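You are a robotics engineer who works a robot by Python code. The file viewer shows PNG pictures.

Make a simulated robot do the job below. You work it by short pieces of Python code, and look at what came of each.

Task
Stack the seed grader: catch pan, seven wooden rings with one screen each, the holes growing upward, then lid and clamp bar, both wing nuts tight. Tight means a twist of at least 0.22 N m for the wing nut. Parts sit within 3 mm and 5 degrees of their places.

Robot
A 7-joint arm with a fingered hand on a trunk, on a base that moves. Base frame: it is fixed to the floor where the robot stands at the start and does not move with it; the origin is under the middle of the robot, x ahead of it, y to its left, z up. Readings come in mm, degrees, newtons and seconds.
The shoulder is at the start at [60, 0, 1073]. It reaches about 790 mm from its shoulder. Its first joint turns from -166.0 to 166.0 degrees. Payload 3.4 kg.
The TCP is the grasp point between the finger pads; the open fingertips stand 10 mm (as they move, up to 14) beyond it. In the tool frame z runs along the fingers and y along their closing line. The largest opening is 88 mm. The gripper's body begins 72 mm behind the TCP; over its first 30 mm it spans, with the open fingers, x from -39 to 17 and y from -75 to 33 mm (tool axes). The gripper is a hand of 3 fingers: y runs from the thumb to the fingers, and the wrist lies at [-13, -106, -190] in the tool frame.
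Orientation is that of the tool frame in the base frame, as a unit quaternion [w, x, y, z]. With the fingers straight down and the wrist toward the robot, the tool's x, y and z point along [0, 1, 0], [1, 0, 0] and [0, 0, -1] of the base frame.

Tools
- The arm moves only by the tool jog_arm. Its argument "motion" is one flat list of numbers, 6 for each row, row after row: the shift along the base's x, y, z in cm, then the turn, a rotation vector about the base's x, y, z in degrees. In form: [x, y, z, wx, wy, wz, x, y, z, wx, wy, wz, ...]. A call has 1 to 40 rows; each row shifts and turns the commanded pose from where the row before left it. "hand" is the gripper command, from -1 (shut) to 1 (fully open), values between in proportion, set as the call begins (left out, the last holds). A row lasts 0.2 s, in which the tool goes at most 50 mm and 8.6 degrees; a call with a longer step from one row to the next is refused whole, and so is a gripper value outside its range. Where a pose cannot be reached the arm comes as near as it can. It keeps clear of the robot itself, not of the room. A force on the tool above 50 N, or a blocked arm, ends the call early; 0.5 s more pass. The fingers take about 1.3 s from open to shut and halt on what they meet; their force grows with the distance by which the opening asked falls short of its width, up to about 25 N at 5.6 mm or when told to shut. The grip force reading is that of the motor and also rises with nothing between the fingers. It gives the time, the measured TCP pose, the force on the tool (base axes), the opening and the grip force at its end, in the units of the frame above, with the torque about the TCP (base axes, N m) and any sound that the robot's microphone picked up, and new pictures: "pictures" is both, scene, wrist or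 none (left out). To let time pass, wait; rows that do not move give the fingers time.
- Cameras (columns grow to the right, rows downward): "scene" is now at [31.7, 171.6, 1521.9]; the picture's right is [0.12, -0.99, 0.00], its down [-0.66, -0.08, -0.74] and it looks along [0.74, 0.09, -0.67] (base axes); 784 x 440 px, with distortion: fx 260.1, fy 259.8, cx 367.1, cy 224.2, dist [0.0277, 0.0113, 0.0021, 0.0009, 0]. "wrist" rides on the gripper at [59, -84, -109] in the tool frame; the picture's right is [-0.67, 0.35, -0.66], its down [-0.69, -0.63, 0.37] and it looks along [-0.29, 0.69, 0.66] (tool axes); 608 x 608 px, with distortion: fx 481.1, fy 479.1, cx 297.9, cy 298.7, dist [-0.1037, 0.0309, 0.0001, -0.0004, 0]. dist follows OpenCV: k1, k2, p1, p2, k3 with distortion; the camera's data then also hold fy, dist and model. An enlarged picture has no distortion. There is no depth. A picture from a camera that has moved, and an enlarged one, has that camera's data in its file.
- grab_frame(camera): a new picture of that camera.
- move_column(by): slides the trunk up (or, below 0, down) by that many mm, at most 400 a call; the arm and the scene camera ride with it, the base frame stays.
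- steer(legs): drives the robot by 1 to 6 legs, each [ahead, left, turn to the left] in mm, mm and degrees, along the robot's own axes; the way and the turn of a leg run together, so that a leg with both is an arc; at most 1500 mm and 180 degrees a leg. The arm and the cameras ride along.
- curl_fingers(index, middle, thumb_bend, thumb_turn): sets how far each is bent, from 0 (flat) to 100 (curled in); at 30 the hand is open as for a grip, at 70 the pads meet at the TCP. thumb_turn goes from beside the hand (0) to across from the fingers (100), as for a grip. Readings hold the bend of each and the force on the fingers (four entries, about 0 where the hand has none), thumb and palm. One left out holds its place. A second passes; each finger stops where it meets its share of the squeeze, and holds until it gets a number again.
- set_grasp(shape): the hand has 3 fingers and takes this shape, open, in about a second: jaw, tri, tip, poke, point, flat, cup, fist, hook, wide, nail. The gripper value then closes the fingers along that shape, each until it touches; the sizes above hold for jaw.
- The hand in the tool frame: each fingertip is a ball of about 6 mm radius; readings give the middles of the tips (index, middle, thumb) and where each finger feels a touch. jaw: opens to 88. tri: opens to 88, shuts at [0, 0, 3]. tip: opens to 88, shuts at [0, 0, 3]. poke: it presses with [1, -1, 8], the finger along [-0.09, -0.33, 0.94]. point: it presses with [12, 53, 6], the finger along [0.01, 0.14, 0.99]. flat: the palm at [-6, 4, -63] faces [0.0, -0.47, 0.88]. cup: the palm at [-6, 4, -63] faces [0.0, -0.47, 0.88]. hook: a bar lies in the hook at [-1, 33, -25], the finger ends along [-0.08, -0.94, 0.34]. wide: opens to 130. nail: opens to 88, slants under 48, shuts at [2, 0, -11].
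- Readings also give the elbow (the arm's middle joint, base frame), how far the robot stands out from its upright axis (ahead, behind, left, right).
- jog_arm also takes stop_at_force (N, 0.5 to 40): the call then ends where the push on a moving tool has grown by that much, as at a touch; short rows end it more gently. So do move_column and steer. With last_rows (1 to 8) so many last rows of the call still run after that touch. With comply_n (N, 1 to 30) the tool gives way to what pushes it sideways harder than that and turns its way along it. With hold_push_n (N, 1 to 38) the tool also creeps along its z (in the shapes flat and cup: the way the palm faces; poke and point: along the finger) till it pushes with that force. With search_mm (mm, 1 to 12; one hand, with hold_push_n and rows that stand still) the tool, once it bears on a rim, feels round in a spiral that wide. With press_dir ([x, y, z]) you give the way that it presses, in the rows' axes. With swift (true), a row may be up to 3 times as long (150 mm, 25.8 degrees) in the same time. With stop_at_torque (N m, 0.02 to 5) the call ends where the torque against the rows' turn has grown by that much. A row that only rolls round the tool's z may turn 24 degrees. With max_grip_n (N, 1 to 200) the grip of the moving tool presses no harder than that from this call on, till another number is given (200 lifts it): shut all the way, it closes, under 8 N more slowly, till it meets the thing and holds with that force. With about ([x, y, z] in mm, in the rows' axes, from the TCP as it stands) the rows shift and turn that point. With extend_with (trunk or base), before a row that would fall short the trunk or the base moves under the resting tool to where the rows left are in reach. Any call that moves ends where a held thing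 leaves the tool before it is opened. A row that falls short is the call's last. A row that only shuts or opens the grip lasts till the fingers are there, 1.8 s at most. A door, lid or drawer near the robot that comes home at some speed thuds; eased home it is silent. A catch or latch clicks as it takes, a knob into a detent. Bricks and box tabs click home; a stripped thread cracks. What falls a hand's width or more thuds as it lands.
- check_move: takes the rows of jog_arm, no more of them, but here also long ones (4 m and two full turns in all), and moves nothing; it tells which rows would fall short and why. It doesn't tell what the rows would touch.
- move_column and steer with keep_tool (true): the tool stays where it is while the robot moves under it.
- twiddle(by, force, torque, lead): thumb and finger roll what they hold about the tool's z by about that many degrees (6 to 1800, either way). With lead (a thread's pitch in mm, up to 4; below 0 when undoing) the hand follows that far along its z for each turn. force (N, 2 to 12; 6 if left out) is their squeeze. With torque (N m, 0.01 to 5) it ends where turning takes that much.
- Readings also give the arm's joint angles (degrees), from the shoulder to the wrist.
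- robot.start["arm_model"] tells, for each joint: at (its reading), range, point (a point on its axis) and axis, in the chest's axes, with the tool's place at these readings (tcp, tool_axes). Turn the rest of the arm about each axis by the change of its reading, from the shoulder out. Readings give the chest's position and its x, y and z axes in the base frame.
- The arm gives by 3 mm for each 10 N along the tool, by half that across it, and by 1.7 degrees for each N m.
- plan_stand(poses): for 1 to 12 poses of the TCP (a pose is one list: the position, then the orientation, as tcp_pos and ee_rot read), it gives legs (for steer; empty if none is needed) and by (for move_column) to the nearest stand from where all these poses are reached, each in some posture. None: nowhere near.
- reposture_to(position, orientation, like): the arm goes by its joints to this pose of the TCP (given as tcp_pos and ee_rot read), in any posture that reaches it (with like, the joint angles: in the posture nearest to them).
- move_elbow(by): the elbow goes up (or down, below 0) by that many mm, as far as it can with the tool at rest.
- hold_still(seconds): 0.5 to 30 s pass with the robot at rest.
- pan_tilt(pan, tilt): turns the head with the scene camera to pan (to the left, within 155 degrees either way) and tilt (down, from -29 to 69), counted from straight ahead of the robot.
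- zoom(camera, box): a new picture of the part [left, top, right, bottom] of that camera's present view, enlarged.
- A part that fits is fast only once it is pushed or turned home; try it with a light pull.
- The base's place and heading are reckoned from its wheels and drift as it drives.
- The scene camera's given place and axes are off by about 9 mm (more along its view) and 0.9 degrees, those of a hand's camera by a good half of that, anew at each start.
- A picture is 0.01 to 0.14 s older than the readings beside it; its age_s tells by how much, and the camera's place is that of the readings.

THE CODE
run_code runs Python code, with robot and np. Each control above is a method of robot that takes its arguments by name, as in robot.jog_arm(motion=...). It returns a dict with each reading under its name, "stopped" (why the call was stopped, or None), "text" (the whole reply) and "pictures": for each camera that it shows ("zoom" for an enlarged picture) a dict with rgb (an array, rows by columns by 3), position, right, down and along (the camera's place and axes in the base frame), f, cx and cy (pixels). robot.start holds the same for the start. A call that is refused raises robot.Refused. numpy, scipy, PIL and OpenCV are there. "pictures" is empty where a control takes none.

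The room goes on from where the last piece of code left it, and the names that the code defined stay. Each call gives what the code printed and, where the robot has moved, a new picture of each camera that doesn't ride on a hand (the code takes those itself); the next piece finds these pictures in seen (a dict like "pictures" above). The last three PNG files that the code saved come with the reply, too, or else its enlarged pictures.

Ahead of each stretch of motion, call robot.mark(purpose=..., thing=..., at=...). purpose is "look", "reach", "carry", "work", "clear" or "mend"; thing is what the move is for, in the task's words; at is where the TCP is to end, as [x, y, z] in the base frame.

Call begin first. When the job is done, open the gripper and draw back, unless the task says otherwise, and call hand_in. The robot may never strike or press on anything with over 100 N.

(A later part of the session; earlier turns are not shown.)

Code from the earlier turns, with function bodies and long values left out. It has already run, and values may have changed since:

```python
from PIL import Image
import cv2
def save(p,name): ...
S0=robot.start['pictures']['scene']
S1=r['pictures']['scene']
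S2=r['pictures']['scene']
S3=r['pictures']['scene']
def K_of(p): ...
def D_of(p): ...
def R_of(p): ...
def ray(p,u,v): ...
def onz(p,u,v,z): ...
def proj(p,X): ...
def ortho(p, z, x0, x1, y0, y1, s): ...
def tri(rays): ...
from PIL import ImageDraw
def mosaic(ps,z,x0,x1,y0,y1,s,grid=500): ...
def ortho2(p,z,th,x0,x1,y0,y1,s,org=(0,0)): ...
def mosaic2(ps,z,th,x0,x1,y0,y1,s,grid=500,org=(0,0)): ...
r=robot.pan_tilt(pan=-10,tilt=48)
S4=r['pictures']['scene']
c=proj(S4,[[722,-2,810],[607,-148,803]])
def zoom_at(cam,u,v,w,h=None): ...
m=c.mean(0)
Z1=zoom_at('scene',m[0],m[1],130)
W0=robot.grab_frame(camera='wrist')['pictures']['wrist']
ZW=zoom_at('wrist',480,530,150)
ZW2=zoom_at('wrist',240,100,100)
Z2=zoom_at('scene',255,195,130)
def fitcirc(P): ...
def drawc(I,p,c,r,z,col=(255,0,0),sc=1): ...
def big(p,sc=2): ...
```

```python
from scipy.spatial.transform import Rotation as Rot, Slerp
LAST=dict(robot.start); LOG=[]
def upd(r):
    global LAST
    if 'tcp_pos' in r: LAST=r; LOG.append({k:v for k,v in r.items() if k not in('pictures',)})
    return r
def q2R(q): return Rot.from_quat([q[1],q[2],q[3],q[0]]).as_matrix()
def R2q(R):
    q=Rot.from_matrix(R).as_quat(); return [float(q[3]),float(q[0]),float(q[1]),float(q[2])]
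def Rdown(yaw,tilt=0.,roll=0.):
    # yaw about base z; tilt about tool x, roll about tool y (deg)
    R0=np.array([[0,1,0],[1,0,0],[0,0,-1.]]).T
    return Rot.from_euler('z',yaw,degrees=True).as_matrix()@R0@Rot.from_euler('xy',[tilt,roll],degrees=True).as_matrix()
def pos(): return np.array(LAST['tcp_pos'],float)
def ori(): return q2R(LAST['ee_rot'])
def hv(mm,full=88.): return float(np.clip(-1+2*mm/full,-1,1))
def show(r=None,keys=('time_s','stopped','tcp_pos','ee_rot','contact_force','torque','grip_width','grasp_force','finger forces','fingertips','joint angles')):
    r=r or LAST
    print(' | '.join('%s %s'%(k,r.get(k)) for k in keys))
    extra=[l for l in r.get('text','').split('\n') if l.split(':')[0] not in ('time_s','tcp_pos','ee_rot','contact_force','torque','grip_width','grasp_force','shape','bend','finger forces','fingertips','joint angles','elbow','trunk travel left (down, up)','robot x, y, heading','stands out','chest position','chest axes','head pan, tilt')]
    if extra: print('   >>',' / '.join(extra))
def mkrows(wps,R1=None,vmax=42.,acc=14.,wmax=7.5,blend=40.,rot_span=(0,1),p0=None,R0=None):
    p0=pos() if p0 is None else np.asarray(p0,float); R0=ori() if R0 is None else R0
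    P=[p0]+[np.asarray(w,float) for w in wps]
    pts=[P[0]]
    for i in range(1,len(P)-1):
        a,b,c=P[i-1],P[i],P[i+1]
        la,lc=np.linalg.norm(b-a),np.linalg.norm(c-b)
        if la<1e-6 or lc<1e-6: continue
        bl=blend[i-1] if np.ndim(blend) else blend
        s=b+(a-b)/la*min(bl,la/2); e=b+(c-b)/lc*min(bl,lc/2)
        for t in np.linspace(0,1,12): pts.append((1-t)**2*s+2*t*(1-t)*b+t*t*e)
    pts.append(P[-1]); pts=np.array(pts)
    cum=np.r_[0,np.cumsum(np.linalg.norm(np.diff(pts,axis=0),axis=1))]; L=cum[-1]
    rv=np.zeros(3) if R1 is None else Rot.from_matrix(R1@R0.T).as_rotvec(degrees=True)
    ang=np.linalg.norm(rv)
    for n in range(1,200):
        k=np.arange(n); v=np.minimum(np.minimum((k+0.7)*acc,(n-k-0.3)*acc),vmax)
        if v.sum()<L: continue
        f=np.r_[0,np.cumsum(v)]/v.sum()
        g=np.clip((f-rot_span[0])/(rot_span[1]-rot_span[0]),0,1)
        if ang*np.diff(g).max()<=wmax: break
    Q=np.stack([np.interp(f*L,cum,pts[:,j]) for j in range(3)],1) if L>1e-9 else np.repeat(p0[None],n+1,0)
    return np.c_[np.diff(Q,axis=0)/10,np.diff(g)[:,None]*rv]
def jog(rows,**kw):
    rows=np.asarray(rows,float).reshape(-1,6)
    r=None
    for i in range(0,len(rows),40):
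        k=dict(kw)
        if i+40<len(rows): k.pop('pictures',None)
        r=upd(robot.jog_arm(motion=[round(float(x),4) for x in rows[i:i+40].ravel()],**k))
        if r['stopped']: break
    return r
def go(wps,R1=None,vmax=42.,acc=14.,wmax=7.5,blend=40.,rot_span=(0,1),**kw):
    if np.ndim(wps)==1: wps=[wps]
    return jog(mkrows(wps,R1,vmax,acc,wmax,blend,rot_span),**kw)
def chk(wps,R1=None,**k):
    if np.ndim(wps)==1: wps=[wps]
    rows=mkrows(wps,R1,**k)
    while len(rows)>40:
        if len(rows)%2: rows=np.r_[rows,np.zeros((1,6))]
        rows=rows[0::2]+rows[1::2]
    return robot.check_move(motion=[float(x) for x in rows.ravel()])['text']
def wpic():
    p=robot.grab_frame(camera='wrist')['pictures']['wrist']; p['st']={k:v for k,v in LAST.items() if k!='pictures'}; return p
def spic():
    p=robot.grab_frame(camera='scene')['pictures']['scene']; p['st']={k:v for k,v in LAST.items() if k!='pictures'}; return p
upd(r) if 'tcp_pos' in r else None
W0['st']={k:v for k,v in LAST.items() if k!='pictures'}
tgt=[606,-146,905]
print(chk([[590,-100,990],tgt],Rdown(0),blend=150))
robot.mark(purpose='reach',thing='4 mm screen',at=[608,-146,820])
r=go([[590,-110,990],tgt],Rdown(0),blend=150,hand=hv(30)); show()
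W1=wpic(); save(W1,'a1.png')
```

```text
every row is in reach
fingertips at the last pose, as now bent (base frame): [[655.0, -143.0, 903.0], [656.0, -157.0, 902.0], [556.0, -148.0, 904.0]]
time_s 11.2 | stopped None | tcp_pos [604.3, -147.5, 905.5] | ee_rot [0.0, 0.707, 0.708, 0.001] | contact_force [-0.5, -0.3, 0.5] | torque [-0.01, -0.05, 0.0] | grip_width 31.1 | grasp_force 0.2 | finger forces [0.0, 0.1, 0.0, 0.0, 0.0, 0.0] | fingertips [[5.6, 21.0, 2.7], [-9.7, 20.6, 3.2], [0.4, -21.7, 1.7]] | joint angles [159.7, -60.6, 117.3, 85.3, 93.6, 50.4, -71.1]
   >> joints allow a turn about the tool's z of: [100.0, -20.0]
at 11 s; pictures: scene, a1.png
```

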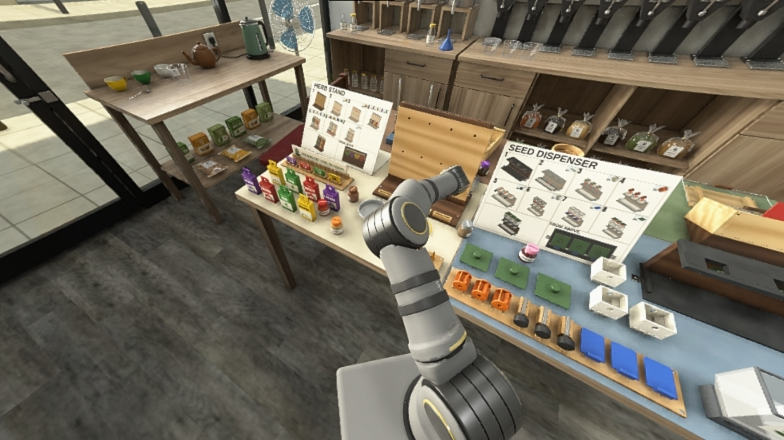

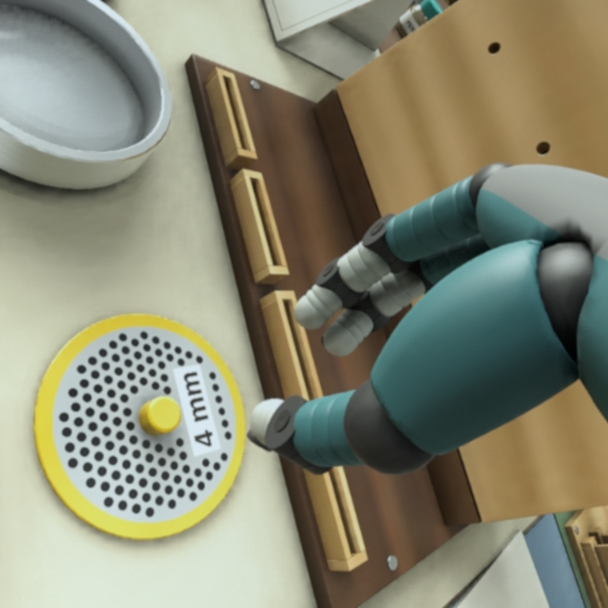

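```python
print(LAST['text'])
def tips_world(st):
    return np.array(st['tcp_pos'])+np.array(st['fingertips'])@q2R(st['ee_rot']).T
def draw_tips(I,p,st,sc=1,col=(255,0,0)):
    d=ImageDraw.Draw(I)
    for T in tips_world(st):
        v=T-p['position']; v/=np.linalg.norm(v); a=np.cross(v,[0,0,1.]); a/=np.linalg.norm(a); b=np.cross(v,a)
        t=np.linspace(0,2*np.pi,40)
        uv=proj(p,T+6*(np.outer(np.cos(t),a)+np.outer(np.sin(t),b)))*sc
        d.line([tuple(x) for x in uv],fill=col)
I=big(W1); draw_tips(I,W1,W1['st'],2); I.save('a1.png')
I=big(W0); draw_tips(I,W0,W0['st'],2); I.save('a2.png')
ZK=zoom_at('wrist',160,420,110); save(ZK,'a3.png')
```

```text
time_s: 11.2
tcp_pos: [604.3, -147.5, 905.5]
ee_rot: [0.0, 0.707, 0.708, 0.001]
contact_force: [-0.5, -0.3, 0.5]
torque: [-0.01, -0.05, 0.0]
grip_width: 31.1
grasp_force: 0.2
shape: jaw
bend: [57.0, 56.0, 55.0, 100.0]
finger forces: [0.0, 0.1, 0.0, 0.0, 0.0, 0.0]
fingertips: [[5.6, 21.0, 2.7], [-9.7, 20.6, 3.2], [0.4, -21.7, 1.7]]
joint angles: [159.7, -60.6, 117.3, 85.3, 93.6, 50.4, -71.1]
elbow: [288.5, 50.9, 1187.9]
joints allow a turn about the tool's z of: [100.0, -20.0]
trunk travel left (down, up): [-546.0, 44.0]
robot x, y, heading: [0.3, 1.1, -0.0]
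stands out: [657.0, 245.0, 239.0, 237.0]
chest position: [0.6, 1.0, 1073.9]
chest axes: [[1.0, 0.0, -0.0001], [0.0, 1.0, -0.0005], [0.0001, 0.0005, 1.0]]
head pan, tilt: [-10.1, 48.1]
at 11 s; pictures: a1.png, a2.png, a3.png
```

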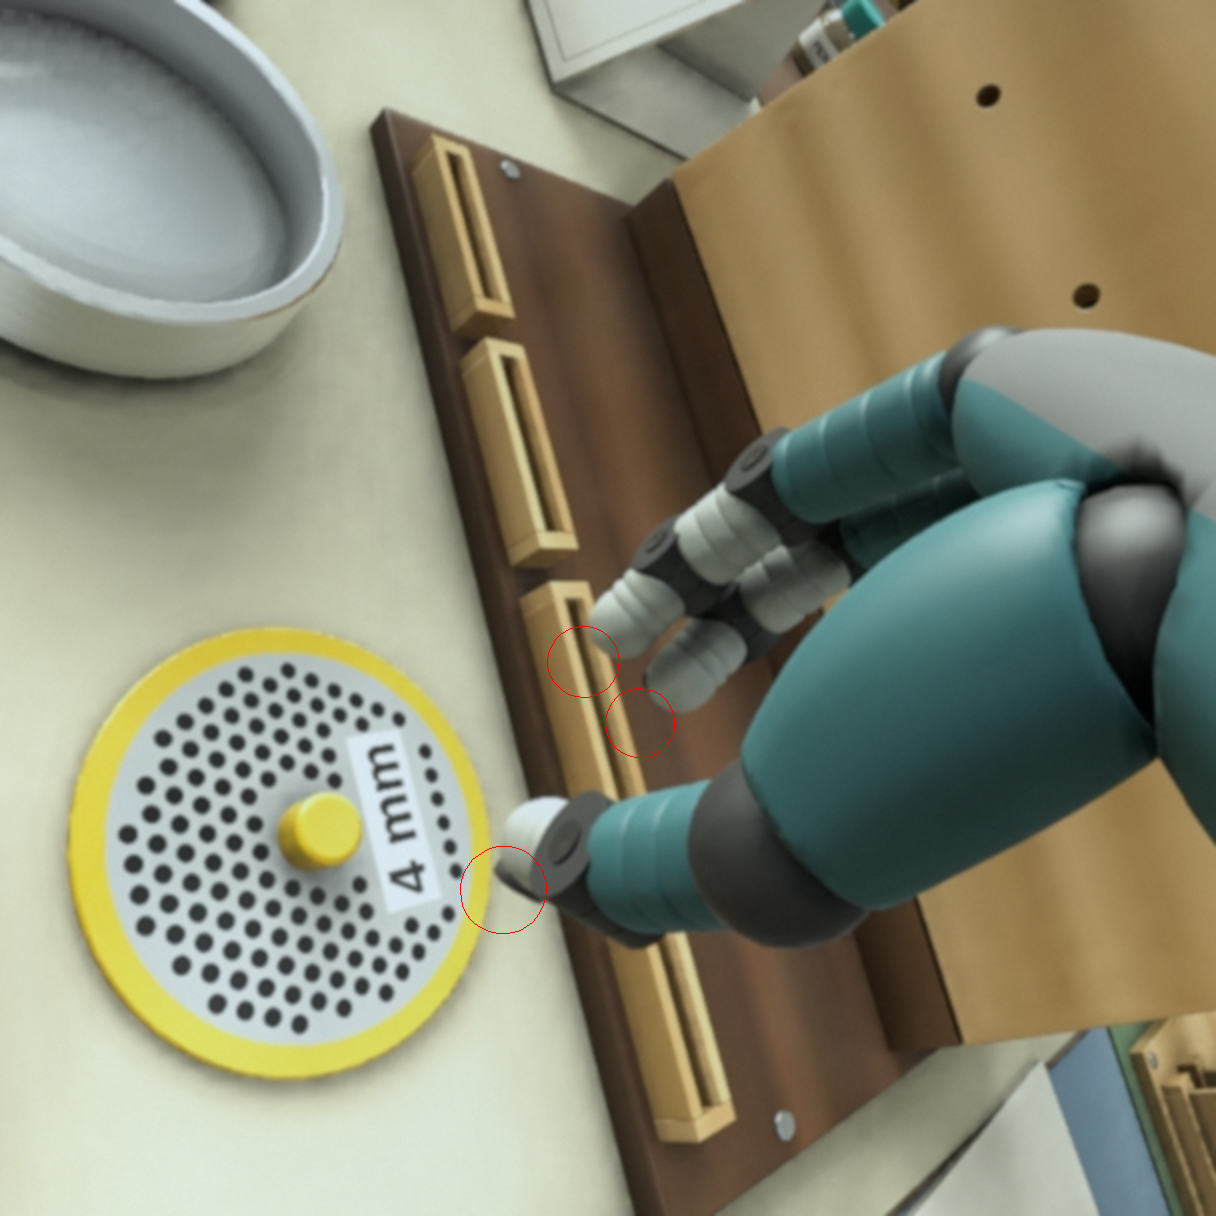

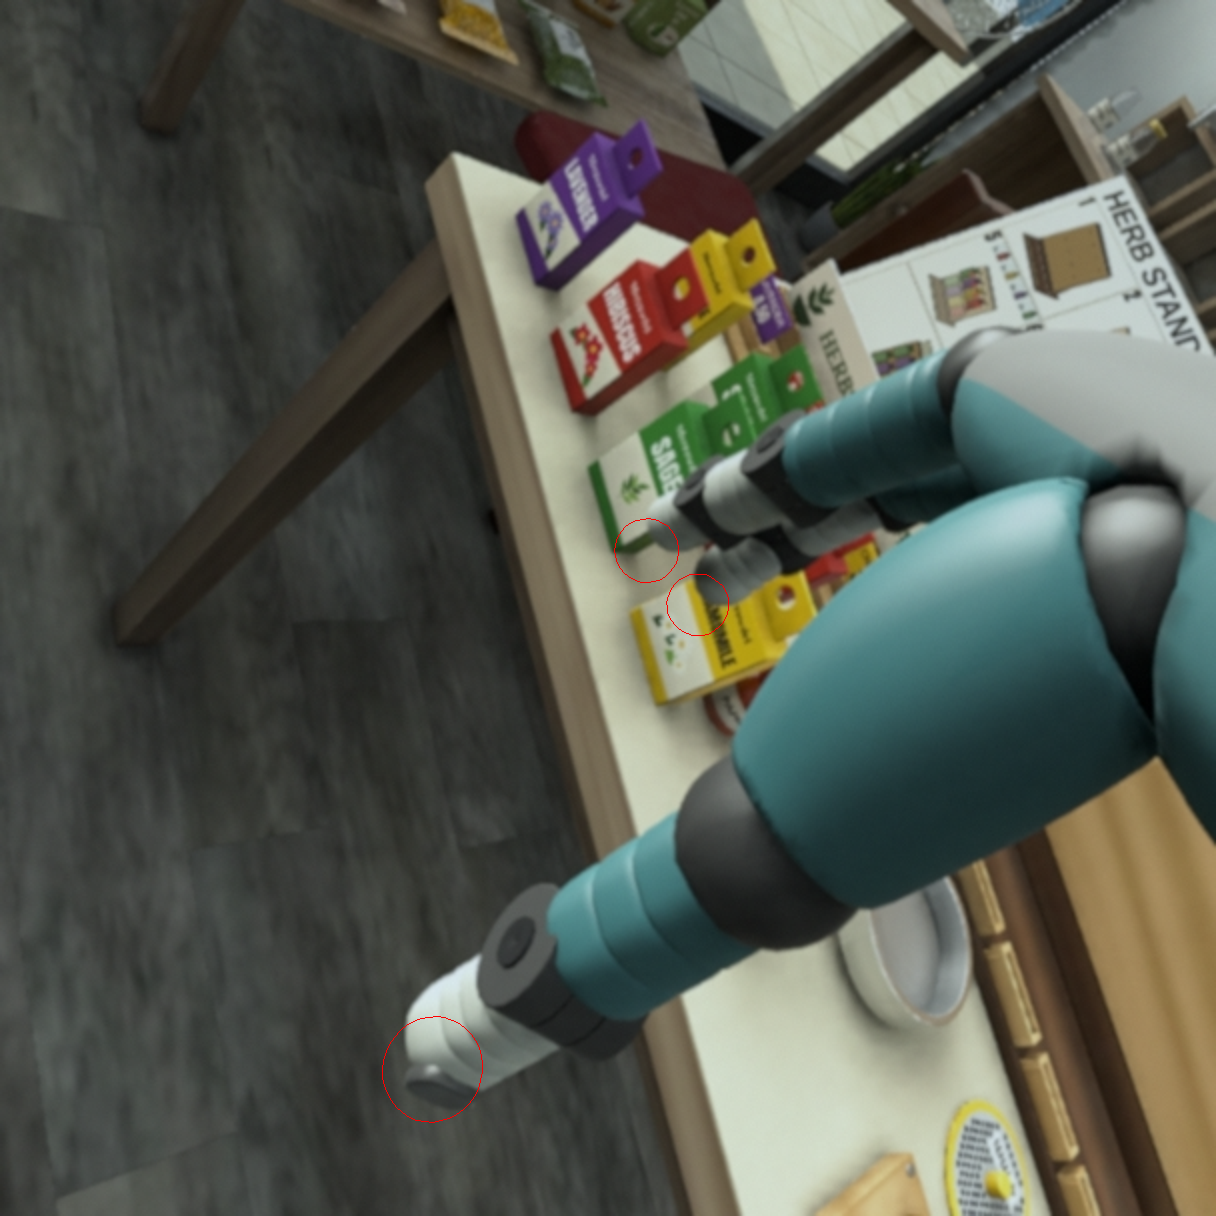

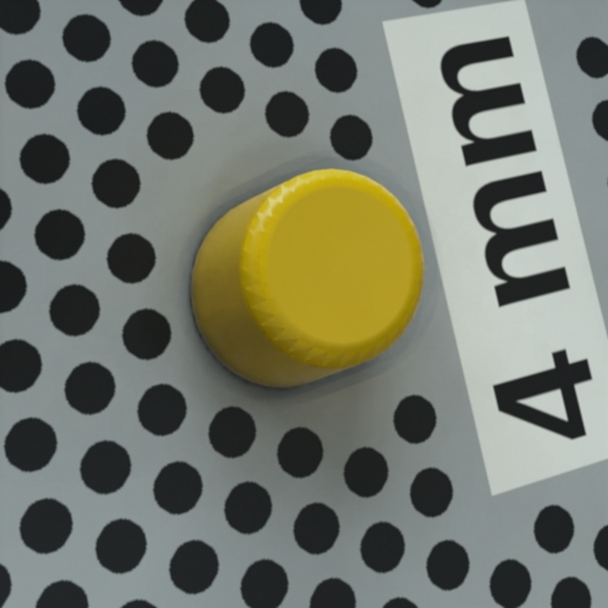

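```python
ZF=zoom_at('wrist',305,375,170); ZF['st']=W1['st']
I=big(ZF); draw_tips(I,ZF,ZF['st'],2); I.save('a1.png')
ZA=zoom_at('wrist',140,425,250); ZA['st']=W1['st']; big(ZA).save('a2.png')
ZB=zoom_at('wrist',150,140,300); ZB['st']=W1['st']; big(ZB).save('a3.png')
```

```text
Traceback (most recent call last):
  File "code13", line 5, in <module>
    ZB=zoom_at('wrist',150,140,300); ZB['st']=W1['st']; big(ZB).save('a3.png')
  File "code8", line 6, in zoom_at
    r=robot.zoom(camera=cam,box=[int(round(u-w/2)),int(round(v-h/2)),int(round(u+w/2)),int(round(v+h/2))])
Refused: -10 is not a number from 0 to 608
at 11 s; pictures: a1.png, a2.png
```

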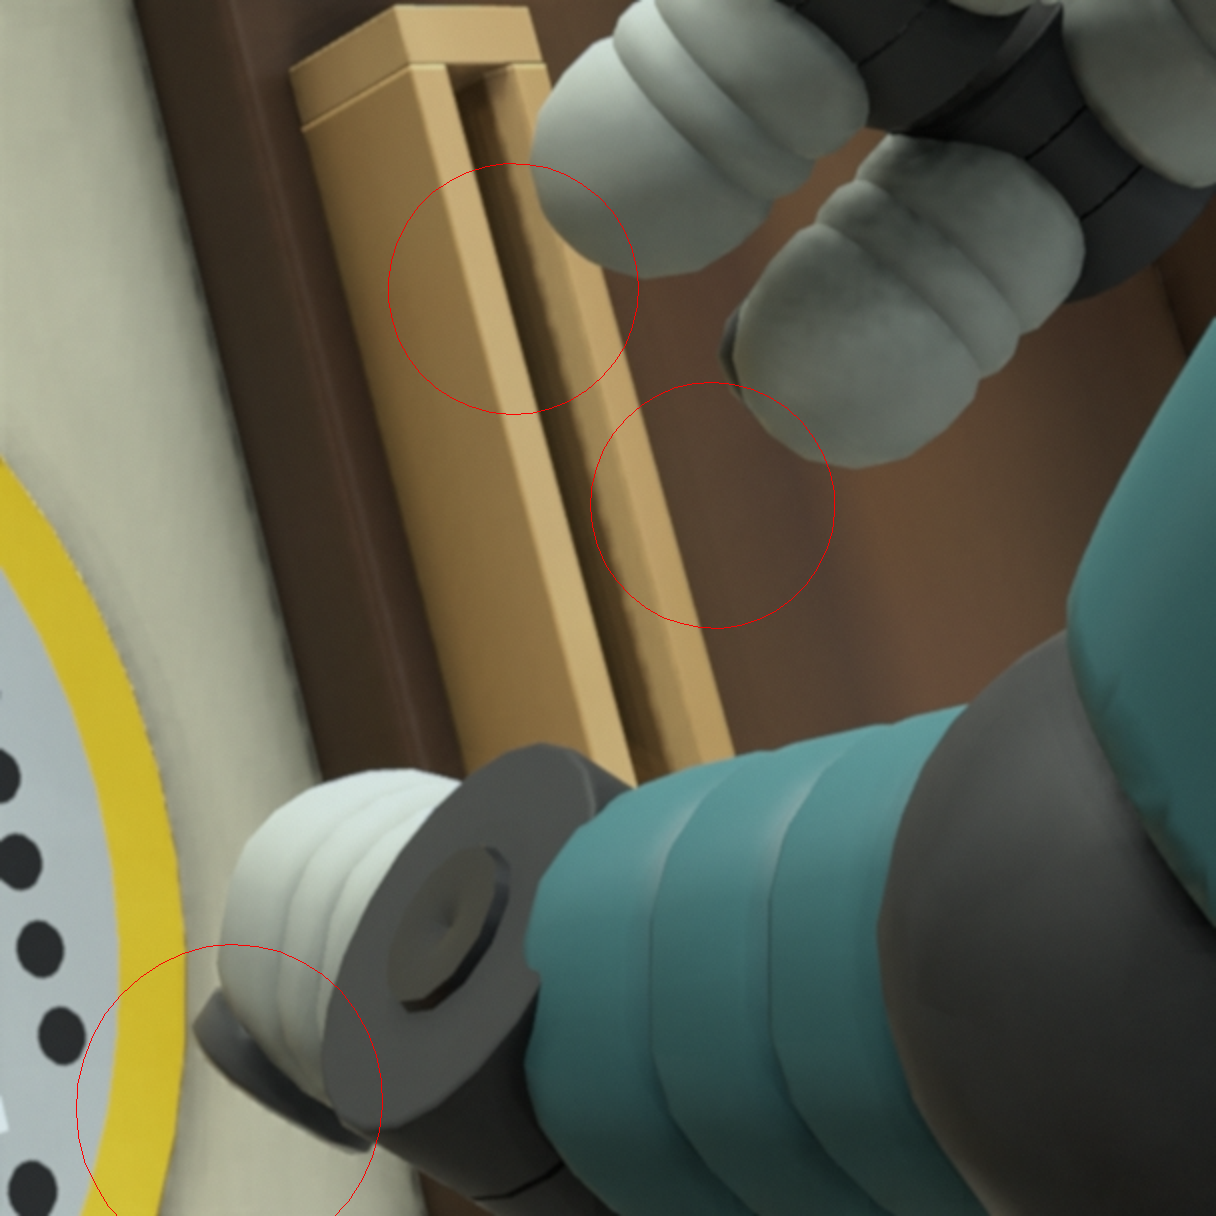

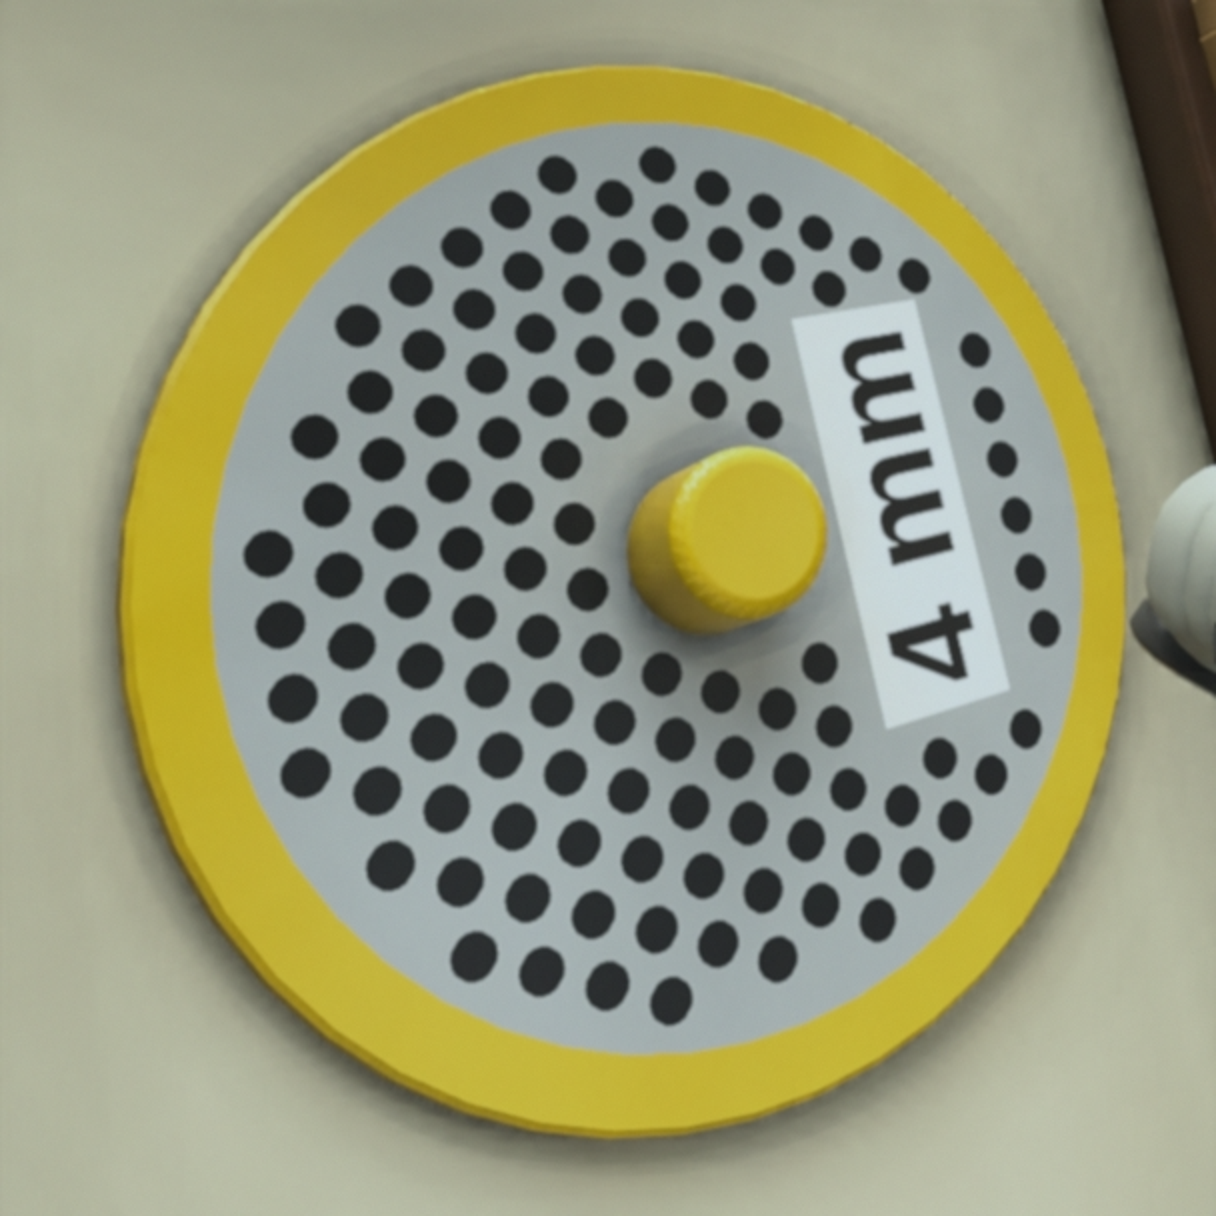

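```python
from scipy.optimize import least_squares
from scipy import ndimage
def zoom_at(cam,u,v,w,h=None):
    W_,H_=(784,440) if cam=='scene' else (608,608)
    if h is None: h=w*H_/W_
    w=min(w,W_);h=min(h,H_)
    u=np.clip(u,w/2,W_-w/2); v=np.clip(v,h/2,H_-h/2)
    r=robot.zoom(camera=cam,box=[int(round(u-w/2)),int(round(v-h/2)),int(round(u+w/2)),int(round(v+h/2))])
    p=r['pictures']['zoom']; p['cam']=cam; p['st']={k:v for k,v in LAST.items() if k!='pictures'}
    return p
for p in (W0,W1,ZW,ZW2,ZK,ZF,ZA): p['cam']='wrist'
for p in (S0,S1,S2,S3,S4,Z1,Z2): p['cam']='scene'
def wpic():
    p=robot.grab_frame(camera='wrist')['pictures']['wrist']; p['cam']='wrist'; p['st']={k:v for k,v in LAST.items() if k!='pictures'}; return p
def spic():
    p=robot.grab_frame(camera='scene')['pictures']['scene']; p['cam']='scene'; p['st']={k:v for k,v in LAST.items() if k!='pictures'}; return p
CAL={'wrist':np.zeros(6),'scene':np.zeros(6)}
def cor(p,c=None):
    if p.get('corrected'): return p
    c=CAL[p['cam']] if c is None else c
    R=R_of(p); U,_,Vt=np.linalg.svd(R); R=U@Vt
    Rn=Rot.from_rotvec(np.radians(c[:3])).as_matrix()@R
    q=dict(p); q['position']=np.asarray(p['position'],float)+R.T@c[3:]; q['right'],q['down'],q['along']=Rn; q['corrected']=True
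    return q
def rays(p,uv):
    uv=np.asarray(uv,float).reshape(-1,1,2)
    pts=cv2.undistortPointsIter(uv,K_of(p),D_of(p),None,None,(cv2.TERM_CRITERIA_COUNT|cv2.TERM_CRITERIA_EPS,30,1e-9))[:,0]
    d=np.c_[pts,np.ones(len(pts))]@R_of(p)
    return np.asarray(p['position'],float),d/np.linalg.norm(d,axis=1)[:,None]
def onzs(p,uv,z):
    o,d=rays(p,uv); return o+d*((z-o[2])/d[:,2])[:,None]
h2=lambda u,v:((u+0.5)/2-0.5,(v+0.5)/2-0.5)
PTS={'scrL':[(W1,h2(510,169)),(Z1,h2(600,60))],'scrR':[(W1,h2(785,1125)),(Z1,h2(1531,422))],
 'cornerL':[(W1,h2(386,110)),(Z1,h2(502,139))],
 'knob':[(ZK,(332,264)),(Z1,(527,262)),(ZW,(392,548))],
 'l1':[(ZA,h2(791,318)),(Z1,h2(1005,494)),(ZW,(358,456))],'l2':[(ZA,h2(914,300)),(Z1,h2(1021,462)),(ZW,(376,440))],
 'l3':[(ZA,h2(1010,688)),(Z1,h2(1153,513)),(ZW,(423,567))],'l4':[(ZA,h2(886,728)),(Z1,h2(1141,545)),(ZW,(405,590))],
 'pegscrew':[(Z1,(374,333)),(ZW,(208,510))],'tcorner':[(Z2,(266,206)),(ZW2,(230,165))]}
TIPS=[(ZF,h2(655,155),0,.4),(ZF,h2(857,345),1,.4),(ZF,h2(370,920),2,1.0),(W0,h2(680,520),0,1.),(W0,h2(728,573),1,1.),(W0,h2(455,1035),2,1.5)]
def pres(p,uv,X):
    # residual in mm across the ray
    return (proj(p,X)[0]-np.asarray(uv))/p['f']*np.linalg.norm(X-p['position'])
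def BA1(usetips=True):
    names=list(PTS)
    X0=np.array([tri([ray(p,*uv) for p,uv in PTS[n]])[0] for n in names])
    def f(x):
        cal={'wrist':x[:6],'scene':x[6:12]}; X=x[12:].reshape(-1,3); out=[]
        for n,Xi in zip(names,X):
            for p,uv in PTS[n]: out+=list(pres(cor(p,cal[p['cam']]),uv,Xi)/0.8)
        if usetips:
            for p,uv,i,s in TIPS: out+=list(pres(cor(p,cal['wrist']),uv,tips_world(p['st'])[i])/s)
        out+=list(x[:3]/0.35)+list(x[3:6]/3.5)+list(x[6:9]/0.6)+list(x[9:12]/np.array([5,5,8]))
        return np.array(out)
    s=least_squares(f,np.r_[np.zeros(12),X0.ravel()])
    print('wrist',s.x[:6],'scene',s.x[6:12],'cost',s.cost)
    for n,X in zip(names,s.x[12:].reshape(-1,3)): print(n,X)
    print(s.fun[-24:-12])
    return s
s0=BA1(False); s1=BA1(True)
```

```text
wrist [-0.03  0.06  0.3   0.45 -0.01  0.57] scene [-0.51  0.09 -0.13 -0.72  0.86 -2.51] cost 4.482843385444562
scrL [851.17 -57.82 821.75]
scrR [ 627.28 -300.43  824.99]
cornerL [820.16 -17.56 818.69]
knob [ 611.74 -144.22  823.93]
l1 [ 637.23 -138.11  813.37]
l2 [ 647.44 -146.88  814.77]
l3 [ 621.22 -179.7   814.12]
l4 [ 610.23 -171.52  812.69]
pegscrew [574.01 -41.38 825.41]
tcorner [928.98 537.37 810.35]
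[-1.02 -0.11 -0.18  0.13  0.01  0.4   0.25 -0.21 -0.01 -0.02 -0.01  0.02]
wrist [ 0.09  0.22  0.45 -5.92  6.85  1.71] scene [-0.09 -0.03 -0.08 -1.14  3.82 -2.  ] cost 19.90654180424408
scrL [843.63 -58.34 813.47]
scrR [ 621.44 -302.    816.51]
cornerL [813.09 -18.15 810.22]
knob [ 605.56 -145.14  815.75]
l1 [ 631.   -139.01  805.07]
l2 [ 641.26 -147.8   806.42]
l3 [ 615.08 -180.74  805.84]
l4 [ 604.05 -172.55  804.47]
pegscrew [567.61 -42.   817.6 ]
tcorner [923.67 537.44 799.37]
[-0.56 -1.48 -1.28  2.63  0.58  0.51  0.71 -1.25  1.13 -0.68  2.16 -1.37]
at 11 s; pictures: none, as the robot has not moved
```

```python
CAL={'wrist':s1.x[:6].copy(),'scene':s1.x[6:12].copy()}
r=go([606.5,-143.8,836],Rdown(0),vmax=25,acc=10); show()
W2=wpic(); 
ZA2=zoom_at('wrist',270,390,330); I=big(ZA2); draw_tips(I,cor(ZA2),ZA2['st'],2)
drawc(I,cor(ZA2),[605.6,-145.1],8,815.7,sc=2); drawc(I,cor(ZA2),[605.6,-145.1],50,805.2,sc=2)
I.save('a1.png'); save(W2,'a2.png')
```

```text
time_s 12.6 | stopped None | tcp_pos [607.0, -145.2, 836.0] | ee_rot [0.0, 0.707, 0.708, 0.001] | contact_force [-0.4, 0.3, 0.6] | torque [0.02, -0.02, 0.0] | grip_width 31.1 | grasp_force 0.0 | finger forces [0.0, 0.0, 0.0, 0.0, 0.1, 0.1] | fingertips [[5.6, 21.0, 2.7], [-9.7, 20.6, 3.2], [0.4, -21.7, 1.7]] | joint angles [162.3, -67.5, 123.4, 84.5, 102.7, 45.7, -78.2]
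   >> joints allow a turn about the tool's z of: [100.0, -20.0]
at 13 s; pictures: scene, a1.png, a2.png
```

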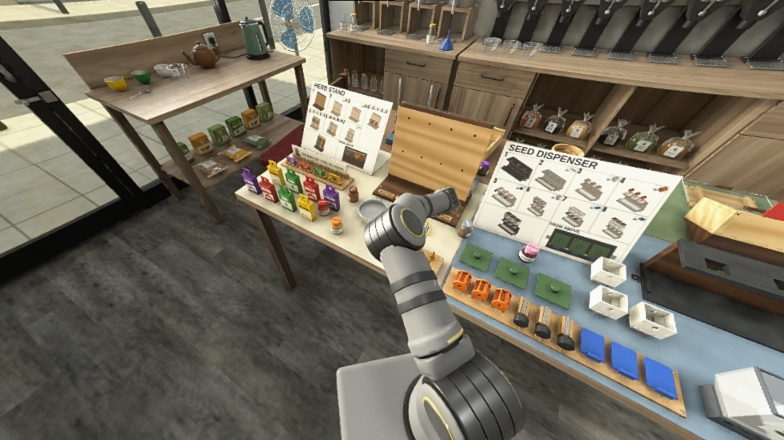

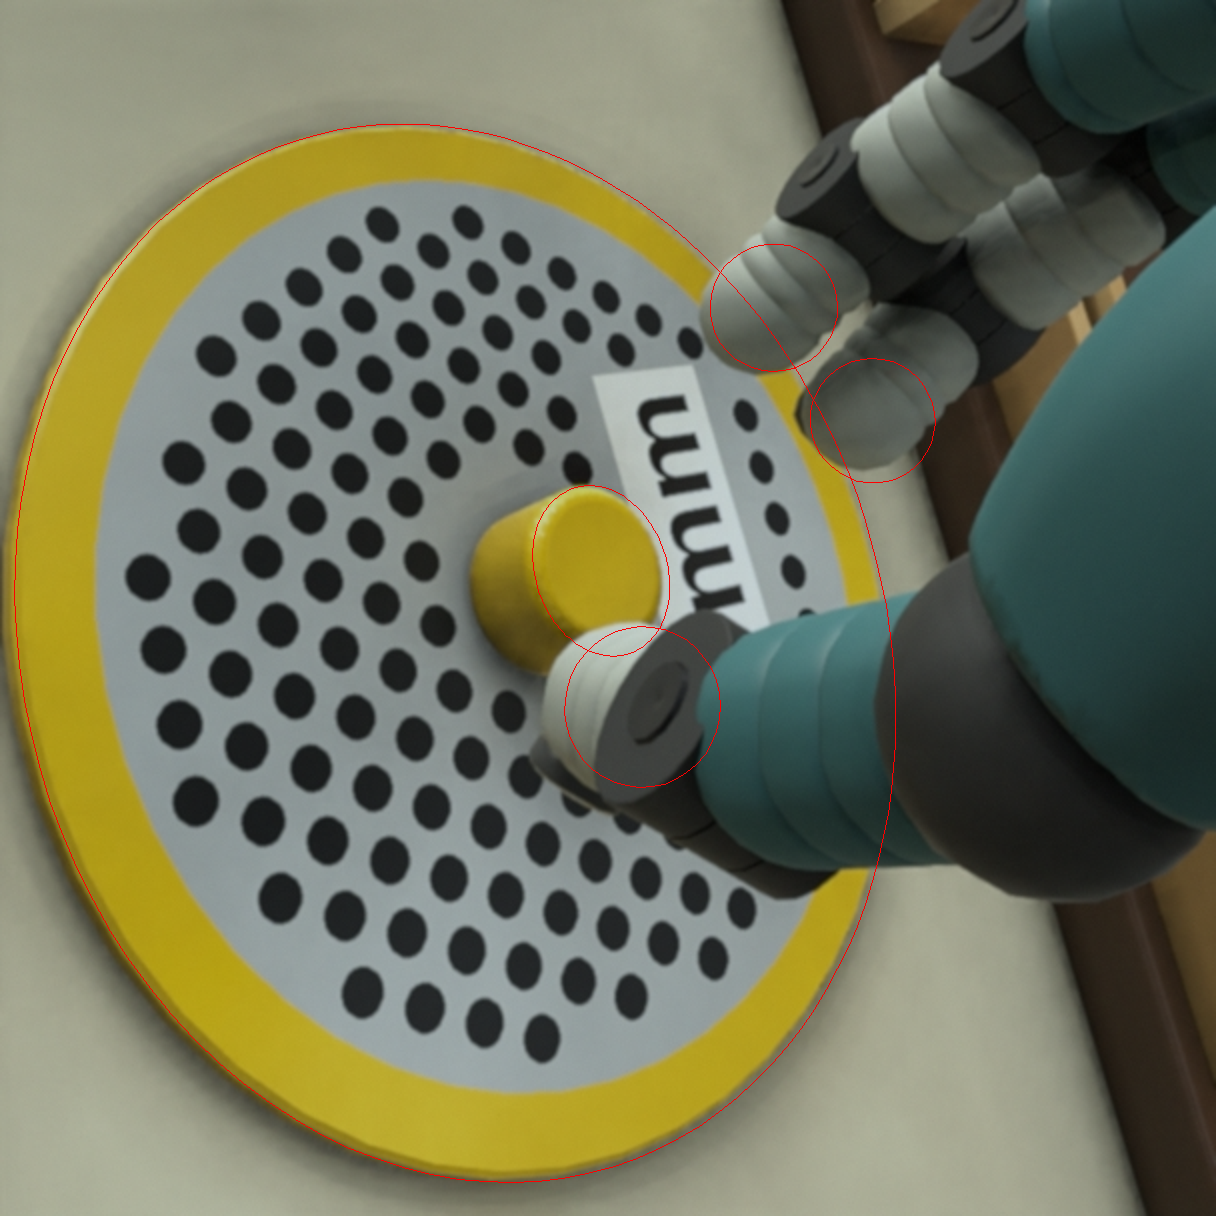

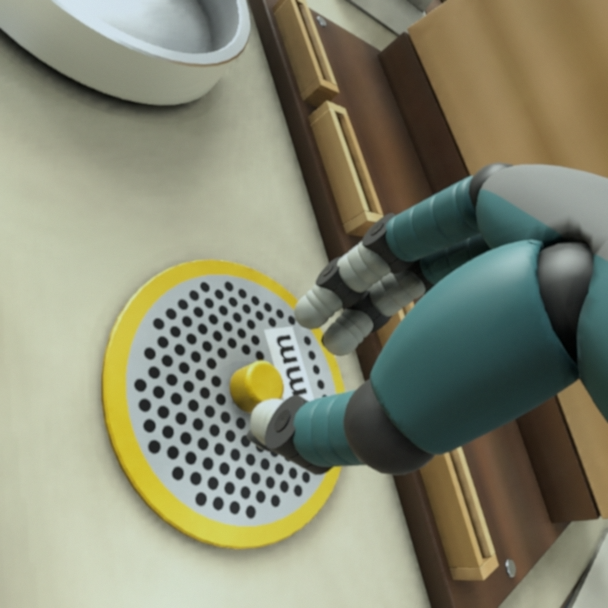

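```python
d=np.array([605.8,-143.8,0])-pos(); 
rows=[[d[0]/20,d[1]/20,-0.5,0,0,0]]*2+[[0,0,-0.3,0,0,0]]*2+[[0,0,-0.15,0,0,0]]*8
r=jog(rows,stop_at_force=2.5); show()
W3=wpic(); save(W3,'a1.png')
```

```text
time_s 15.5 | stopped stopped in row 12: the force on the tool changed by as much as was asked; the commanded pose now lies on the row's line, as far along as the tool got | tcp_pos [606.4, -142.6, 812.9] | ee_rot [0.001, 0.707, 0.708, 0.001] | contact_force [-0.2, 0.7, 1.5] | torque [0.05, -0.01, -0.01] | grip_width 31.2 | grasp_force 0.0 | finger forces [0.5, 0.3, 0.0, 0.0, 0.6, 0.0] | fingertips [[5.6, 21.0, 2.7], [-9.7, 20.6, 3.2], [-0.1, -21.2, 2.4]] | joint angles [163.0, -70.1, 125.1, 83.6, 105.9, 44.5, -80.5]
   >> touch: [[7.7, 21.7, 10.4], -, [3.6, -23.8, 9.9]] / joints allow a turn about the tool's z of: [30.0, -20.0] / stopped in row 12: the force on the tool changed by as much as was asked; the commanded pose now lies on the row's line, as far along as the tool got
at 16 s; pictures: scene, a1.png
```

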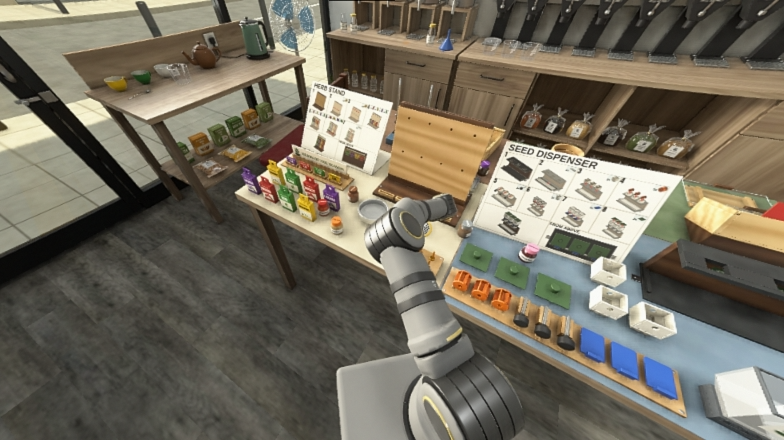

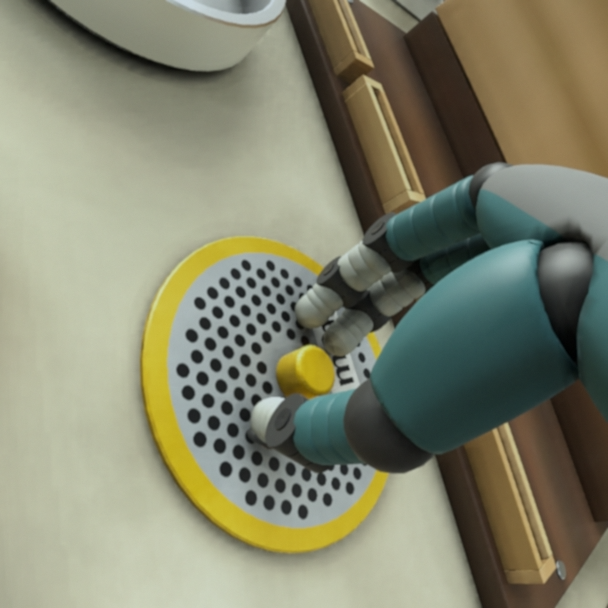

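```python
r=jog([[0,0,0.02,0,0,0]]+[[0]*6]*3,hand=-1,max_grip_n=10); show()
W4=wpic(); save(W4,'a1.png')
```

```text
time_s 17.0 | stopped None | tcp_pos [607.7, -140.7, 813.3] | ee_rot [0.0, 0.707, 0.708, 0.001] | contact_force [0.1, -0.1, 0.9] | torque [-0.03, 0.04, -0.03] | grip_width 7.5 | grasp_force 4.7 | finger forces [1.4, 1.2, 0.0, 0.0, 3.0, 0.0] | fingertips [[5.1, 9.3, 4.1], [-9.4, 13.7, 2.8], [0.0, -11.1, 3.2]] | joint angles [162.9, -70.0, 125.1, 83.7, 105.8, 44.4, -80.3]
   >> mean force: [-0.49, 0.02, 2.06] / touch: [[0.4, 7.0, 4.2], [-7.4, 9.1, 3.0], [-1.0, -9.1, 5.0]] / joints allow a turn about the tool's z of: [90.0, -20.0]
at 17 s; pictures: scene, a1.png
```

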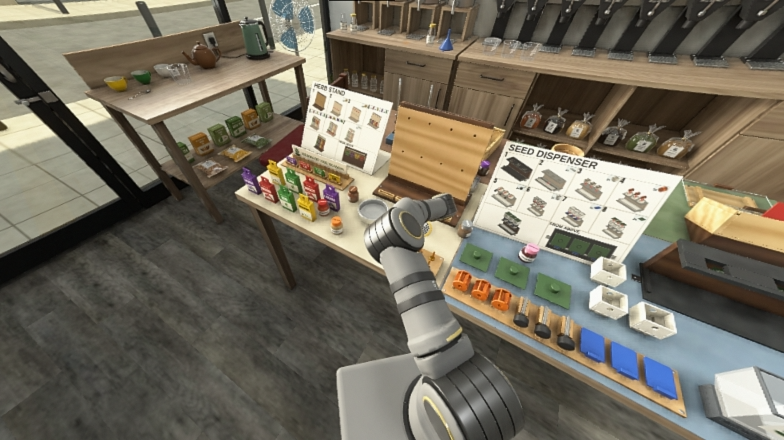

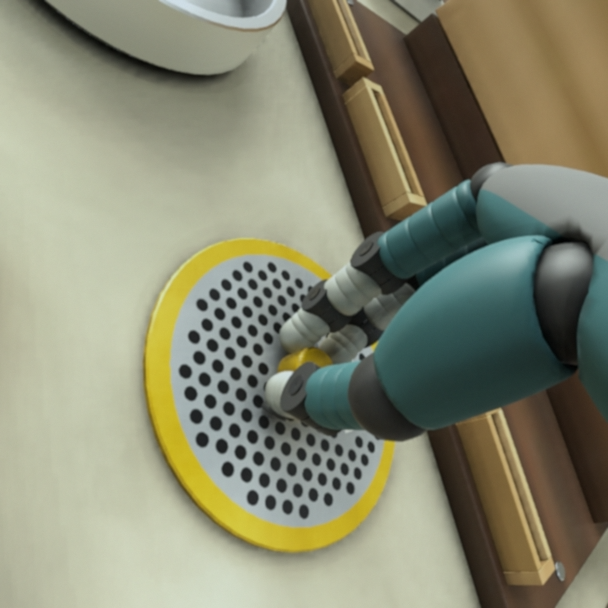

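```python
def circ_pts(c,r,n=None,N=120,a=None):
    a=np.linspace(0,2*np.pi,N,endpoint=False) if a is None else a
    if n is None: e1,e2=np.array([1.,0,0]),np.array([0,1.,0])
    else:
        n=np.asarray(n,float)/np.linalg.norm(n); e1=np.array([1.,0,0])-n*n[0]; e1/=np.linalg.norm(e1); e2=np.cross(n,e1)
    return np.asarray(c,float)+r*(np.outer(np.cos(a),e1)+np.outer(np.sin(a),e2))
def edges(p,c,r,n=None,w=6,N=180,arc=None,thr=6,sig=1.0,chan=None,sign=0):
    # edge points near the projected circle; w = search half width in px; arc=(a0,a1) degrees from base x
    p=cor(p); im=np.asarray(p['rgb']).astype(np.float32)
    if chan is not None: im=(im@np.asarray(chan,np.float32))[...,None]
    a=np.linspace(0,2*np.pi,N,endpoint=False) if arc is None else np.radians(np.linspace(arc[0],arc[1],max(8,int(N*abs(arc[1]-arc[0])/360))))
    uv=proj(p,circ_pts(c,r,n,a=a)); t=proj(p,circ_pts(c,r,n,a=a+1e-3))-uv
    t/=np.linalg.norm(t,axis=1)[:,None]+1e-12; nn=np.c_[t[:,1],-t[:,0]]
    o=proj(p,circ_pts(c,r+0.5,n,a=a))-uv; nn*=np.sign((nn*o).sum(1))[:,None]
    s=np.arange(-w-3,w+3.01,0.25); out=[]
    H,W=im.shape[:2]
    for u,m,tt in zip(uv,nn,t):
        if not(w+4<u[0]<W-w-5 and w+4<u[1]<H-w-5): continue
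        prof=0
        for k in (-1,0,1):
            q=u+np.outer(s,m)+k*tt
            prof=prof+np.stack([ndimage.map_coordinates(im[...,ch],[q[:,1],q[:,0]],order=1) for ch in range(im.shape[2])],1)/3
        g=ndimage.gaussian_filter1d(prof,sig*4,axis=0,order=1)*4
        g=np.linalg.norm(g,axis=1) if not sign else sign*g.sum(1)
        g[np.abs(s)>w]=0
        i=int(np.argmax(g))
        if g[i]>thr and abs(s[i])<w-0.3: out.append(u+s[i]*m)
    return np.array(out).reshape(-1,2)
def cres(p,uv,c,r,n=None):
    # residual (mm, across the ray) of edge points to a circle
    p=cor(p); o,d=rays(p,uv); n=np.array([0,0,1.]) if n is None else np.asarray(n)/np.linalg.norm(n)
    X=o+d*(((c-o)@n)/(d@n))[:,None]; v=X-c; rho=np.linalg.norm(v,axis=1); e=v/rho[:,None]
    t=np.cross(n,e); m=np.cross(t,d); m/=np.linalg.norm(m,axis=1)[:,None]
    return (rho-r)*np.abs((e*m).sum(1))
def fitc(obs,c,r,free='xyr',n=None,fs=0.3):
    # obs: list of (pic,uv)
    n=np.array([0,0,1.]) if n is None else np.asarray(n,float)/n[2]
    full=np.r_[c,r,n[0],n[1]].astype(float); idx=['xyzrab'.index(k) for k in free]
    def f(x):
        v=full.copy(); v[idx]=x
        return np.concatenate([cres(p,uv,v[:3],v[3],[v[4],v[5],1.]) for p,uv in obs if len(uv)])
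    s=least_squares(f,full[idx],loss='cauchy',f_scale=fs); full[idx]=s.x
    return dict(c=full[:3].copy(),r=full[3],n=np.array([full[4],full[5],1.]),med=float(np.median(np.abs(s.fun))),inl=float(np.mean(np.abs(s.fun)<0.5)),N=len(s.fun))
def track(ps,c,r,free='xyr',n=None,ws=(12,6,3),fs=0.3,**k):
    if isinstance(ps,dict): ps=[ps]
    F=dict(c=np.asarray(c,float),r=r,n=n)
    for w in ws:
        obs=[(p,edges(p,F['c'],F['r'],F['n'],w=w,**k)) for p in ps]
        F=fitc(obs,F['c'],F['r'],free,F['n'],fs)
    F['obs']=obs
    return F
def pf(F,name=''): print(name,'c',F['c'],'r %.2f'%F['r'],'tilt',np.degrees(F['n'][:2]),'med %.2f inl %.2f N %d'%(F['med'],F['inl'],F['N']))
def overlay(p,circs,sc=2,pts=None,tips=False):
    I=big(p,sc); d=ImageDraw.Draw(I); pc=cor(p)
    cols=[(255,0,0),(0,255,0),(0,128,255),(255,0,255),(0,255,255),(255,128,0)]
    for i,F in enumerate(circs):
        if not isinstance(F,dict): F=dict(c=F[0],r=F[1],n=F[2] if len(F)>2 else None)
        uv=(proj(pc,circ_pts(F['c'],F['r'],F.get('n'),N=160))+0.5)*sc-0.5
        for k in range(0,160,2): 
            if np.abs(uv[k]).max()<5000 and np.abs(uv[k+1]).max()<5000: d.line([tuple(uv[k]),tuple(uv[k+1])],fill=cols[i%6])
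    if pts is not None:
        for u in (np.asarray(pts)+0.5)*sc-0.5: d.ellipse([u[0]-1,u[1]-1,u[0]+1,u[1]+1],fill=(255,255,0))
    if tips: draw_tips(I,pc,p['st'],sc)
    return I
# shift both cameras' estimates so the plate reads 802.7: redo the fit with the touch and the new pictures
PTS['l1'].append((ZA2,h2(592,376))); PTS['l2'].append((ZA2,h2(694,365)))
def BA2():
    names=list(PTS)
    X0=np.array([tri([ray(cor(p),*uv) for p,uv in PTS[n]])[0] for n in names])
    def f(x):
        cal={'wrist':x[:6],'scene':x[6:12]}; X=x[12:].reshape(-1,3); out=[]
        for n,Xi in zip(names,X):
            for p,uv in PTS[n]: out+=list(pres(cor(p,cal[p['cam']]),uv,Xi)/0.8)
            if n in('l1','l2','l3','l4'): out.append((Xi[2]-802.7)/0.7)
        for p,uv,i,s in TIPS: out+=list(pres(cor(p,cal['wrist']),uv,tips_world(p['st'])[i])/s)
        out+=list(x[:3]/0.35)+list(x[3:6]/4.5)+list(x[6:9]/0.6)+list(x[9:12]/np.array([5,5,8]))
        return np.array(out)
    s=least_squares(f,np.r_[CAL['wrist'],CAL['scene'],X0.ravel()])
    print('wrist',s.x[:6],'scene',s.x[6:12],'cost',s.cost)
    for n,X in zip(names,s.x[12:].reshape(-1,3)): print(n,X)
    return s
s2=BA2(); CAL={'wrist':s2.x[:6].copy(),'scene':s2.x[6:12].copy()}
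Fo=track([Z1],[699,-3,826],58,ws=(10,5,3),arc=(-100,80)); pf(Fo,'outer')
overlay(Z1,[Fo,(Fo['c'],52)]).save('a1.png'); overlay(W1,[Fo,(Fo['c'],52)]).save('a2.png')
```

```text
wrist [-0.02  0.3   0.37 -5.65  7.24  2.79] scene [-0.11 -0.05 -0.15 -1.77  4.36 -2.25] cost 20.064048894236816
scrL [843.84 -58.36 813.35]
scrR [ 622.72 -302.98  814.54]
cornerL [813.57 -18.16 809.96]
knob [ 607.33 -145.85  813.14]
l1 [ 632.75 -139.44  802.65]
l2 [ 643.6  -148.88  803.21]
l3 [ 617.1  -181.87  802.82]
l4 [ 605.62 -173.    802.28]
pegscrew [569.08 -42.16 815.51]
tcorner [926.1  538.36 798.3 ]
outer c [702.76  -0.03 826.  ] r 52.39 tilt [0. 0.] med 0.10 inl 0.99 N 90
at 17 s; pictures: a1.png, a2.png
```

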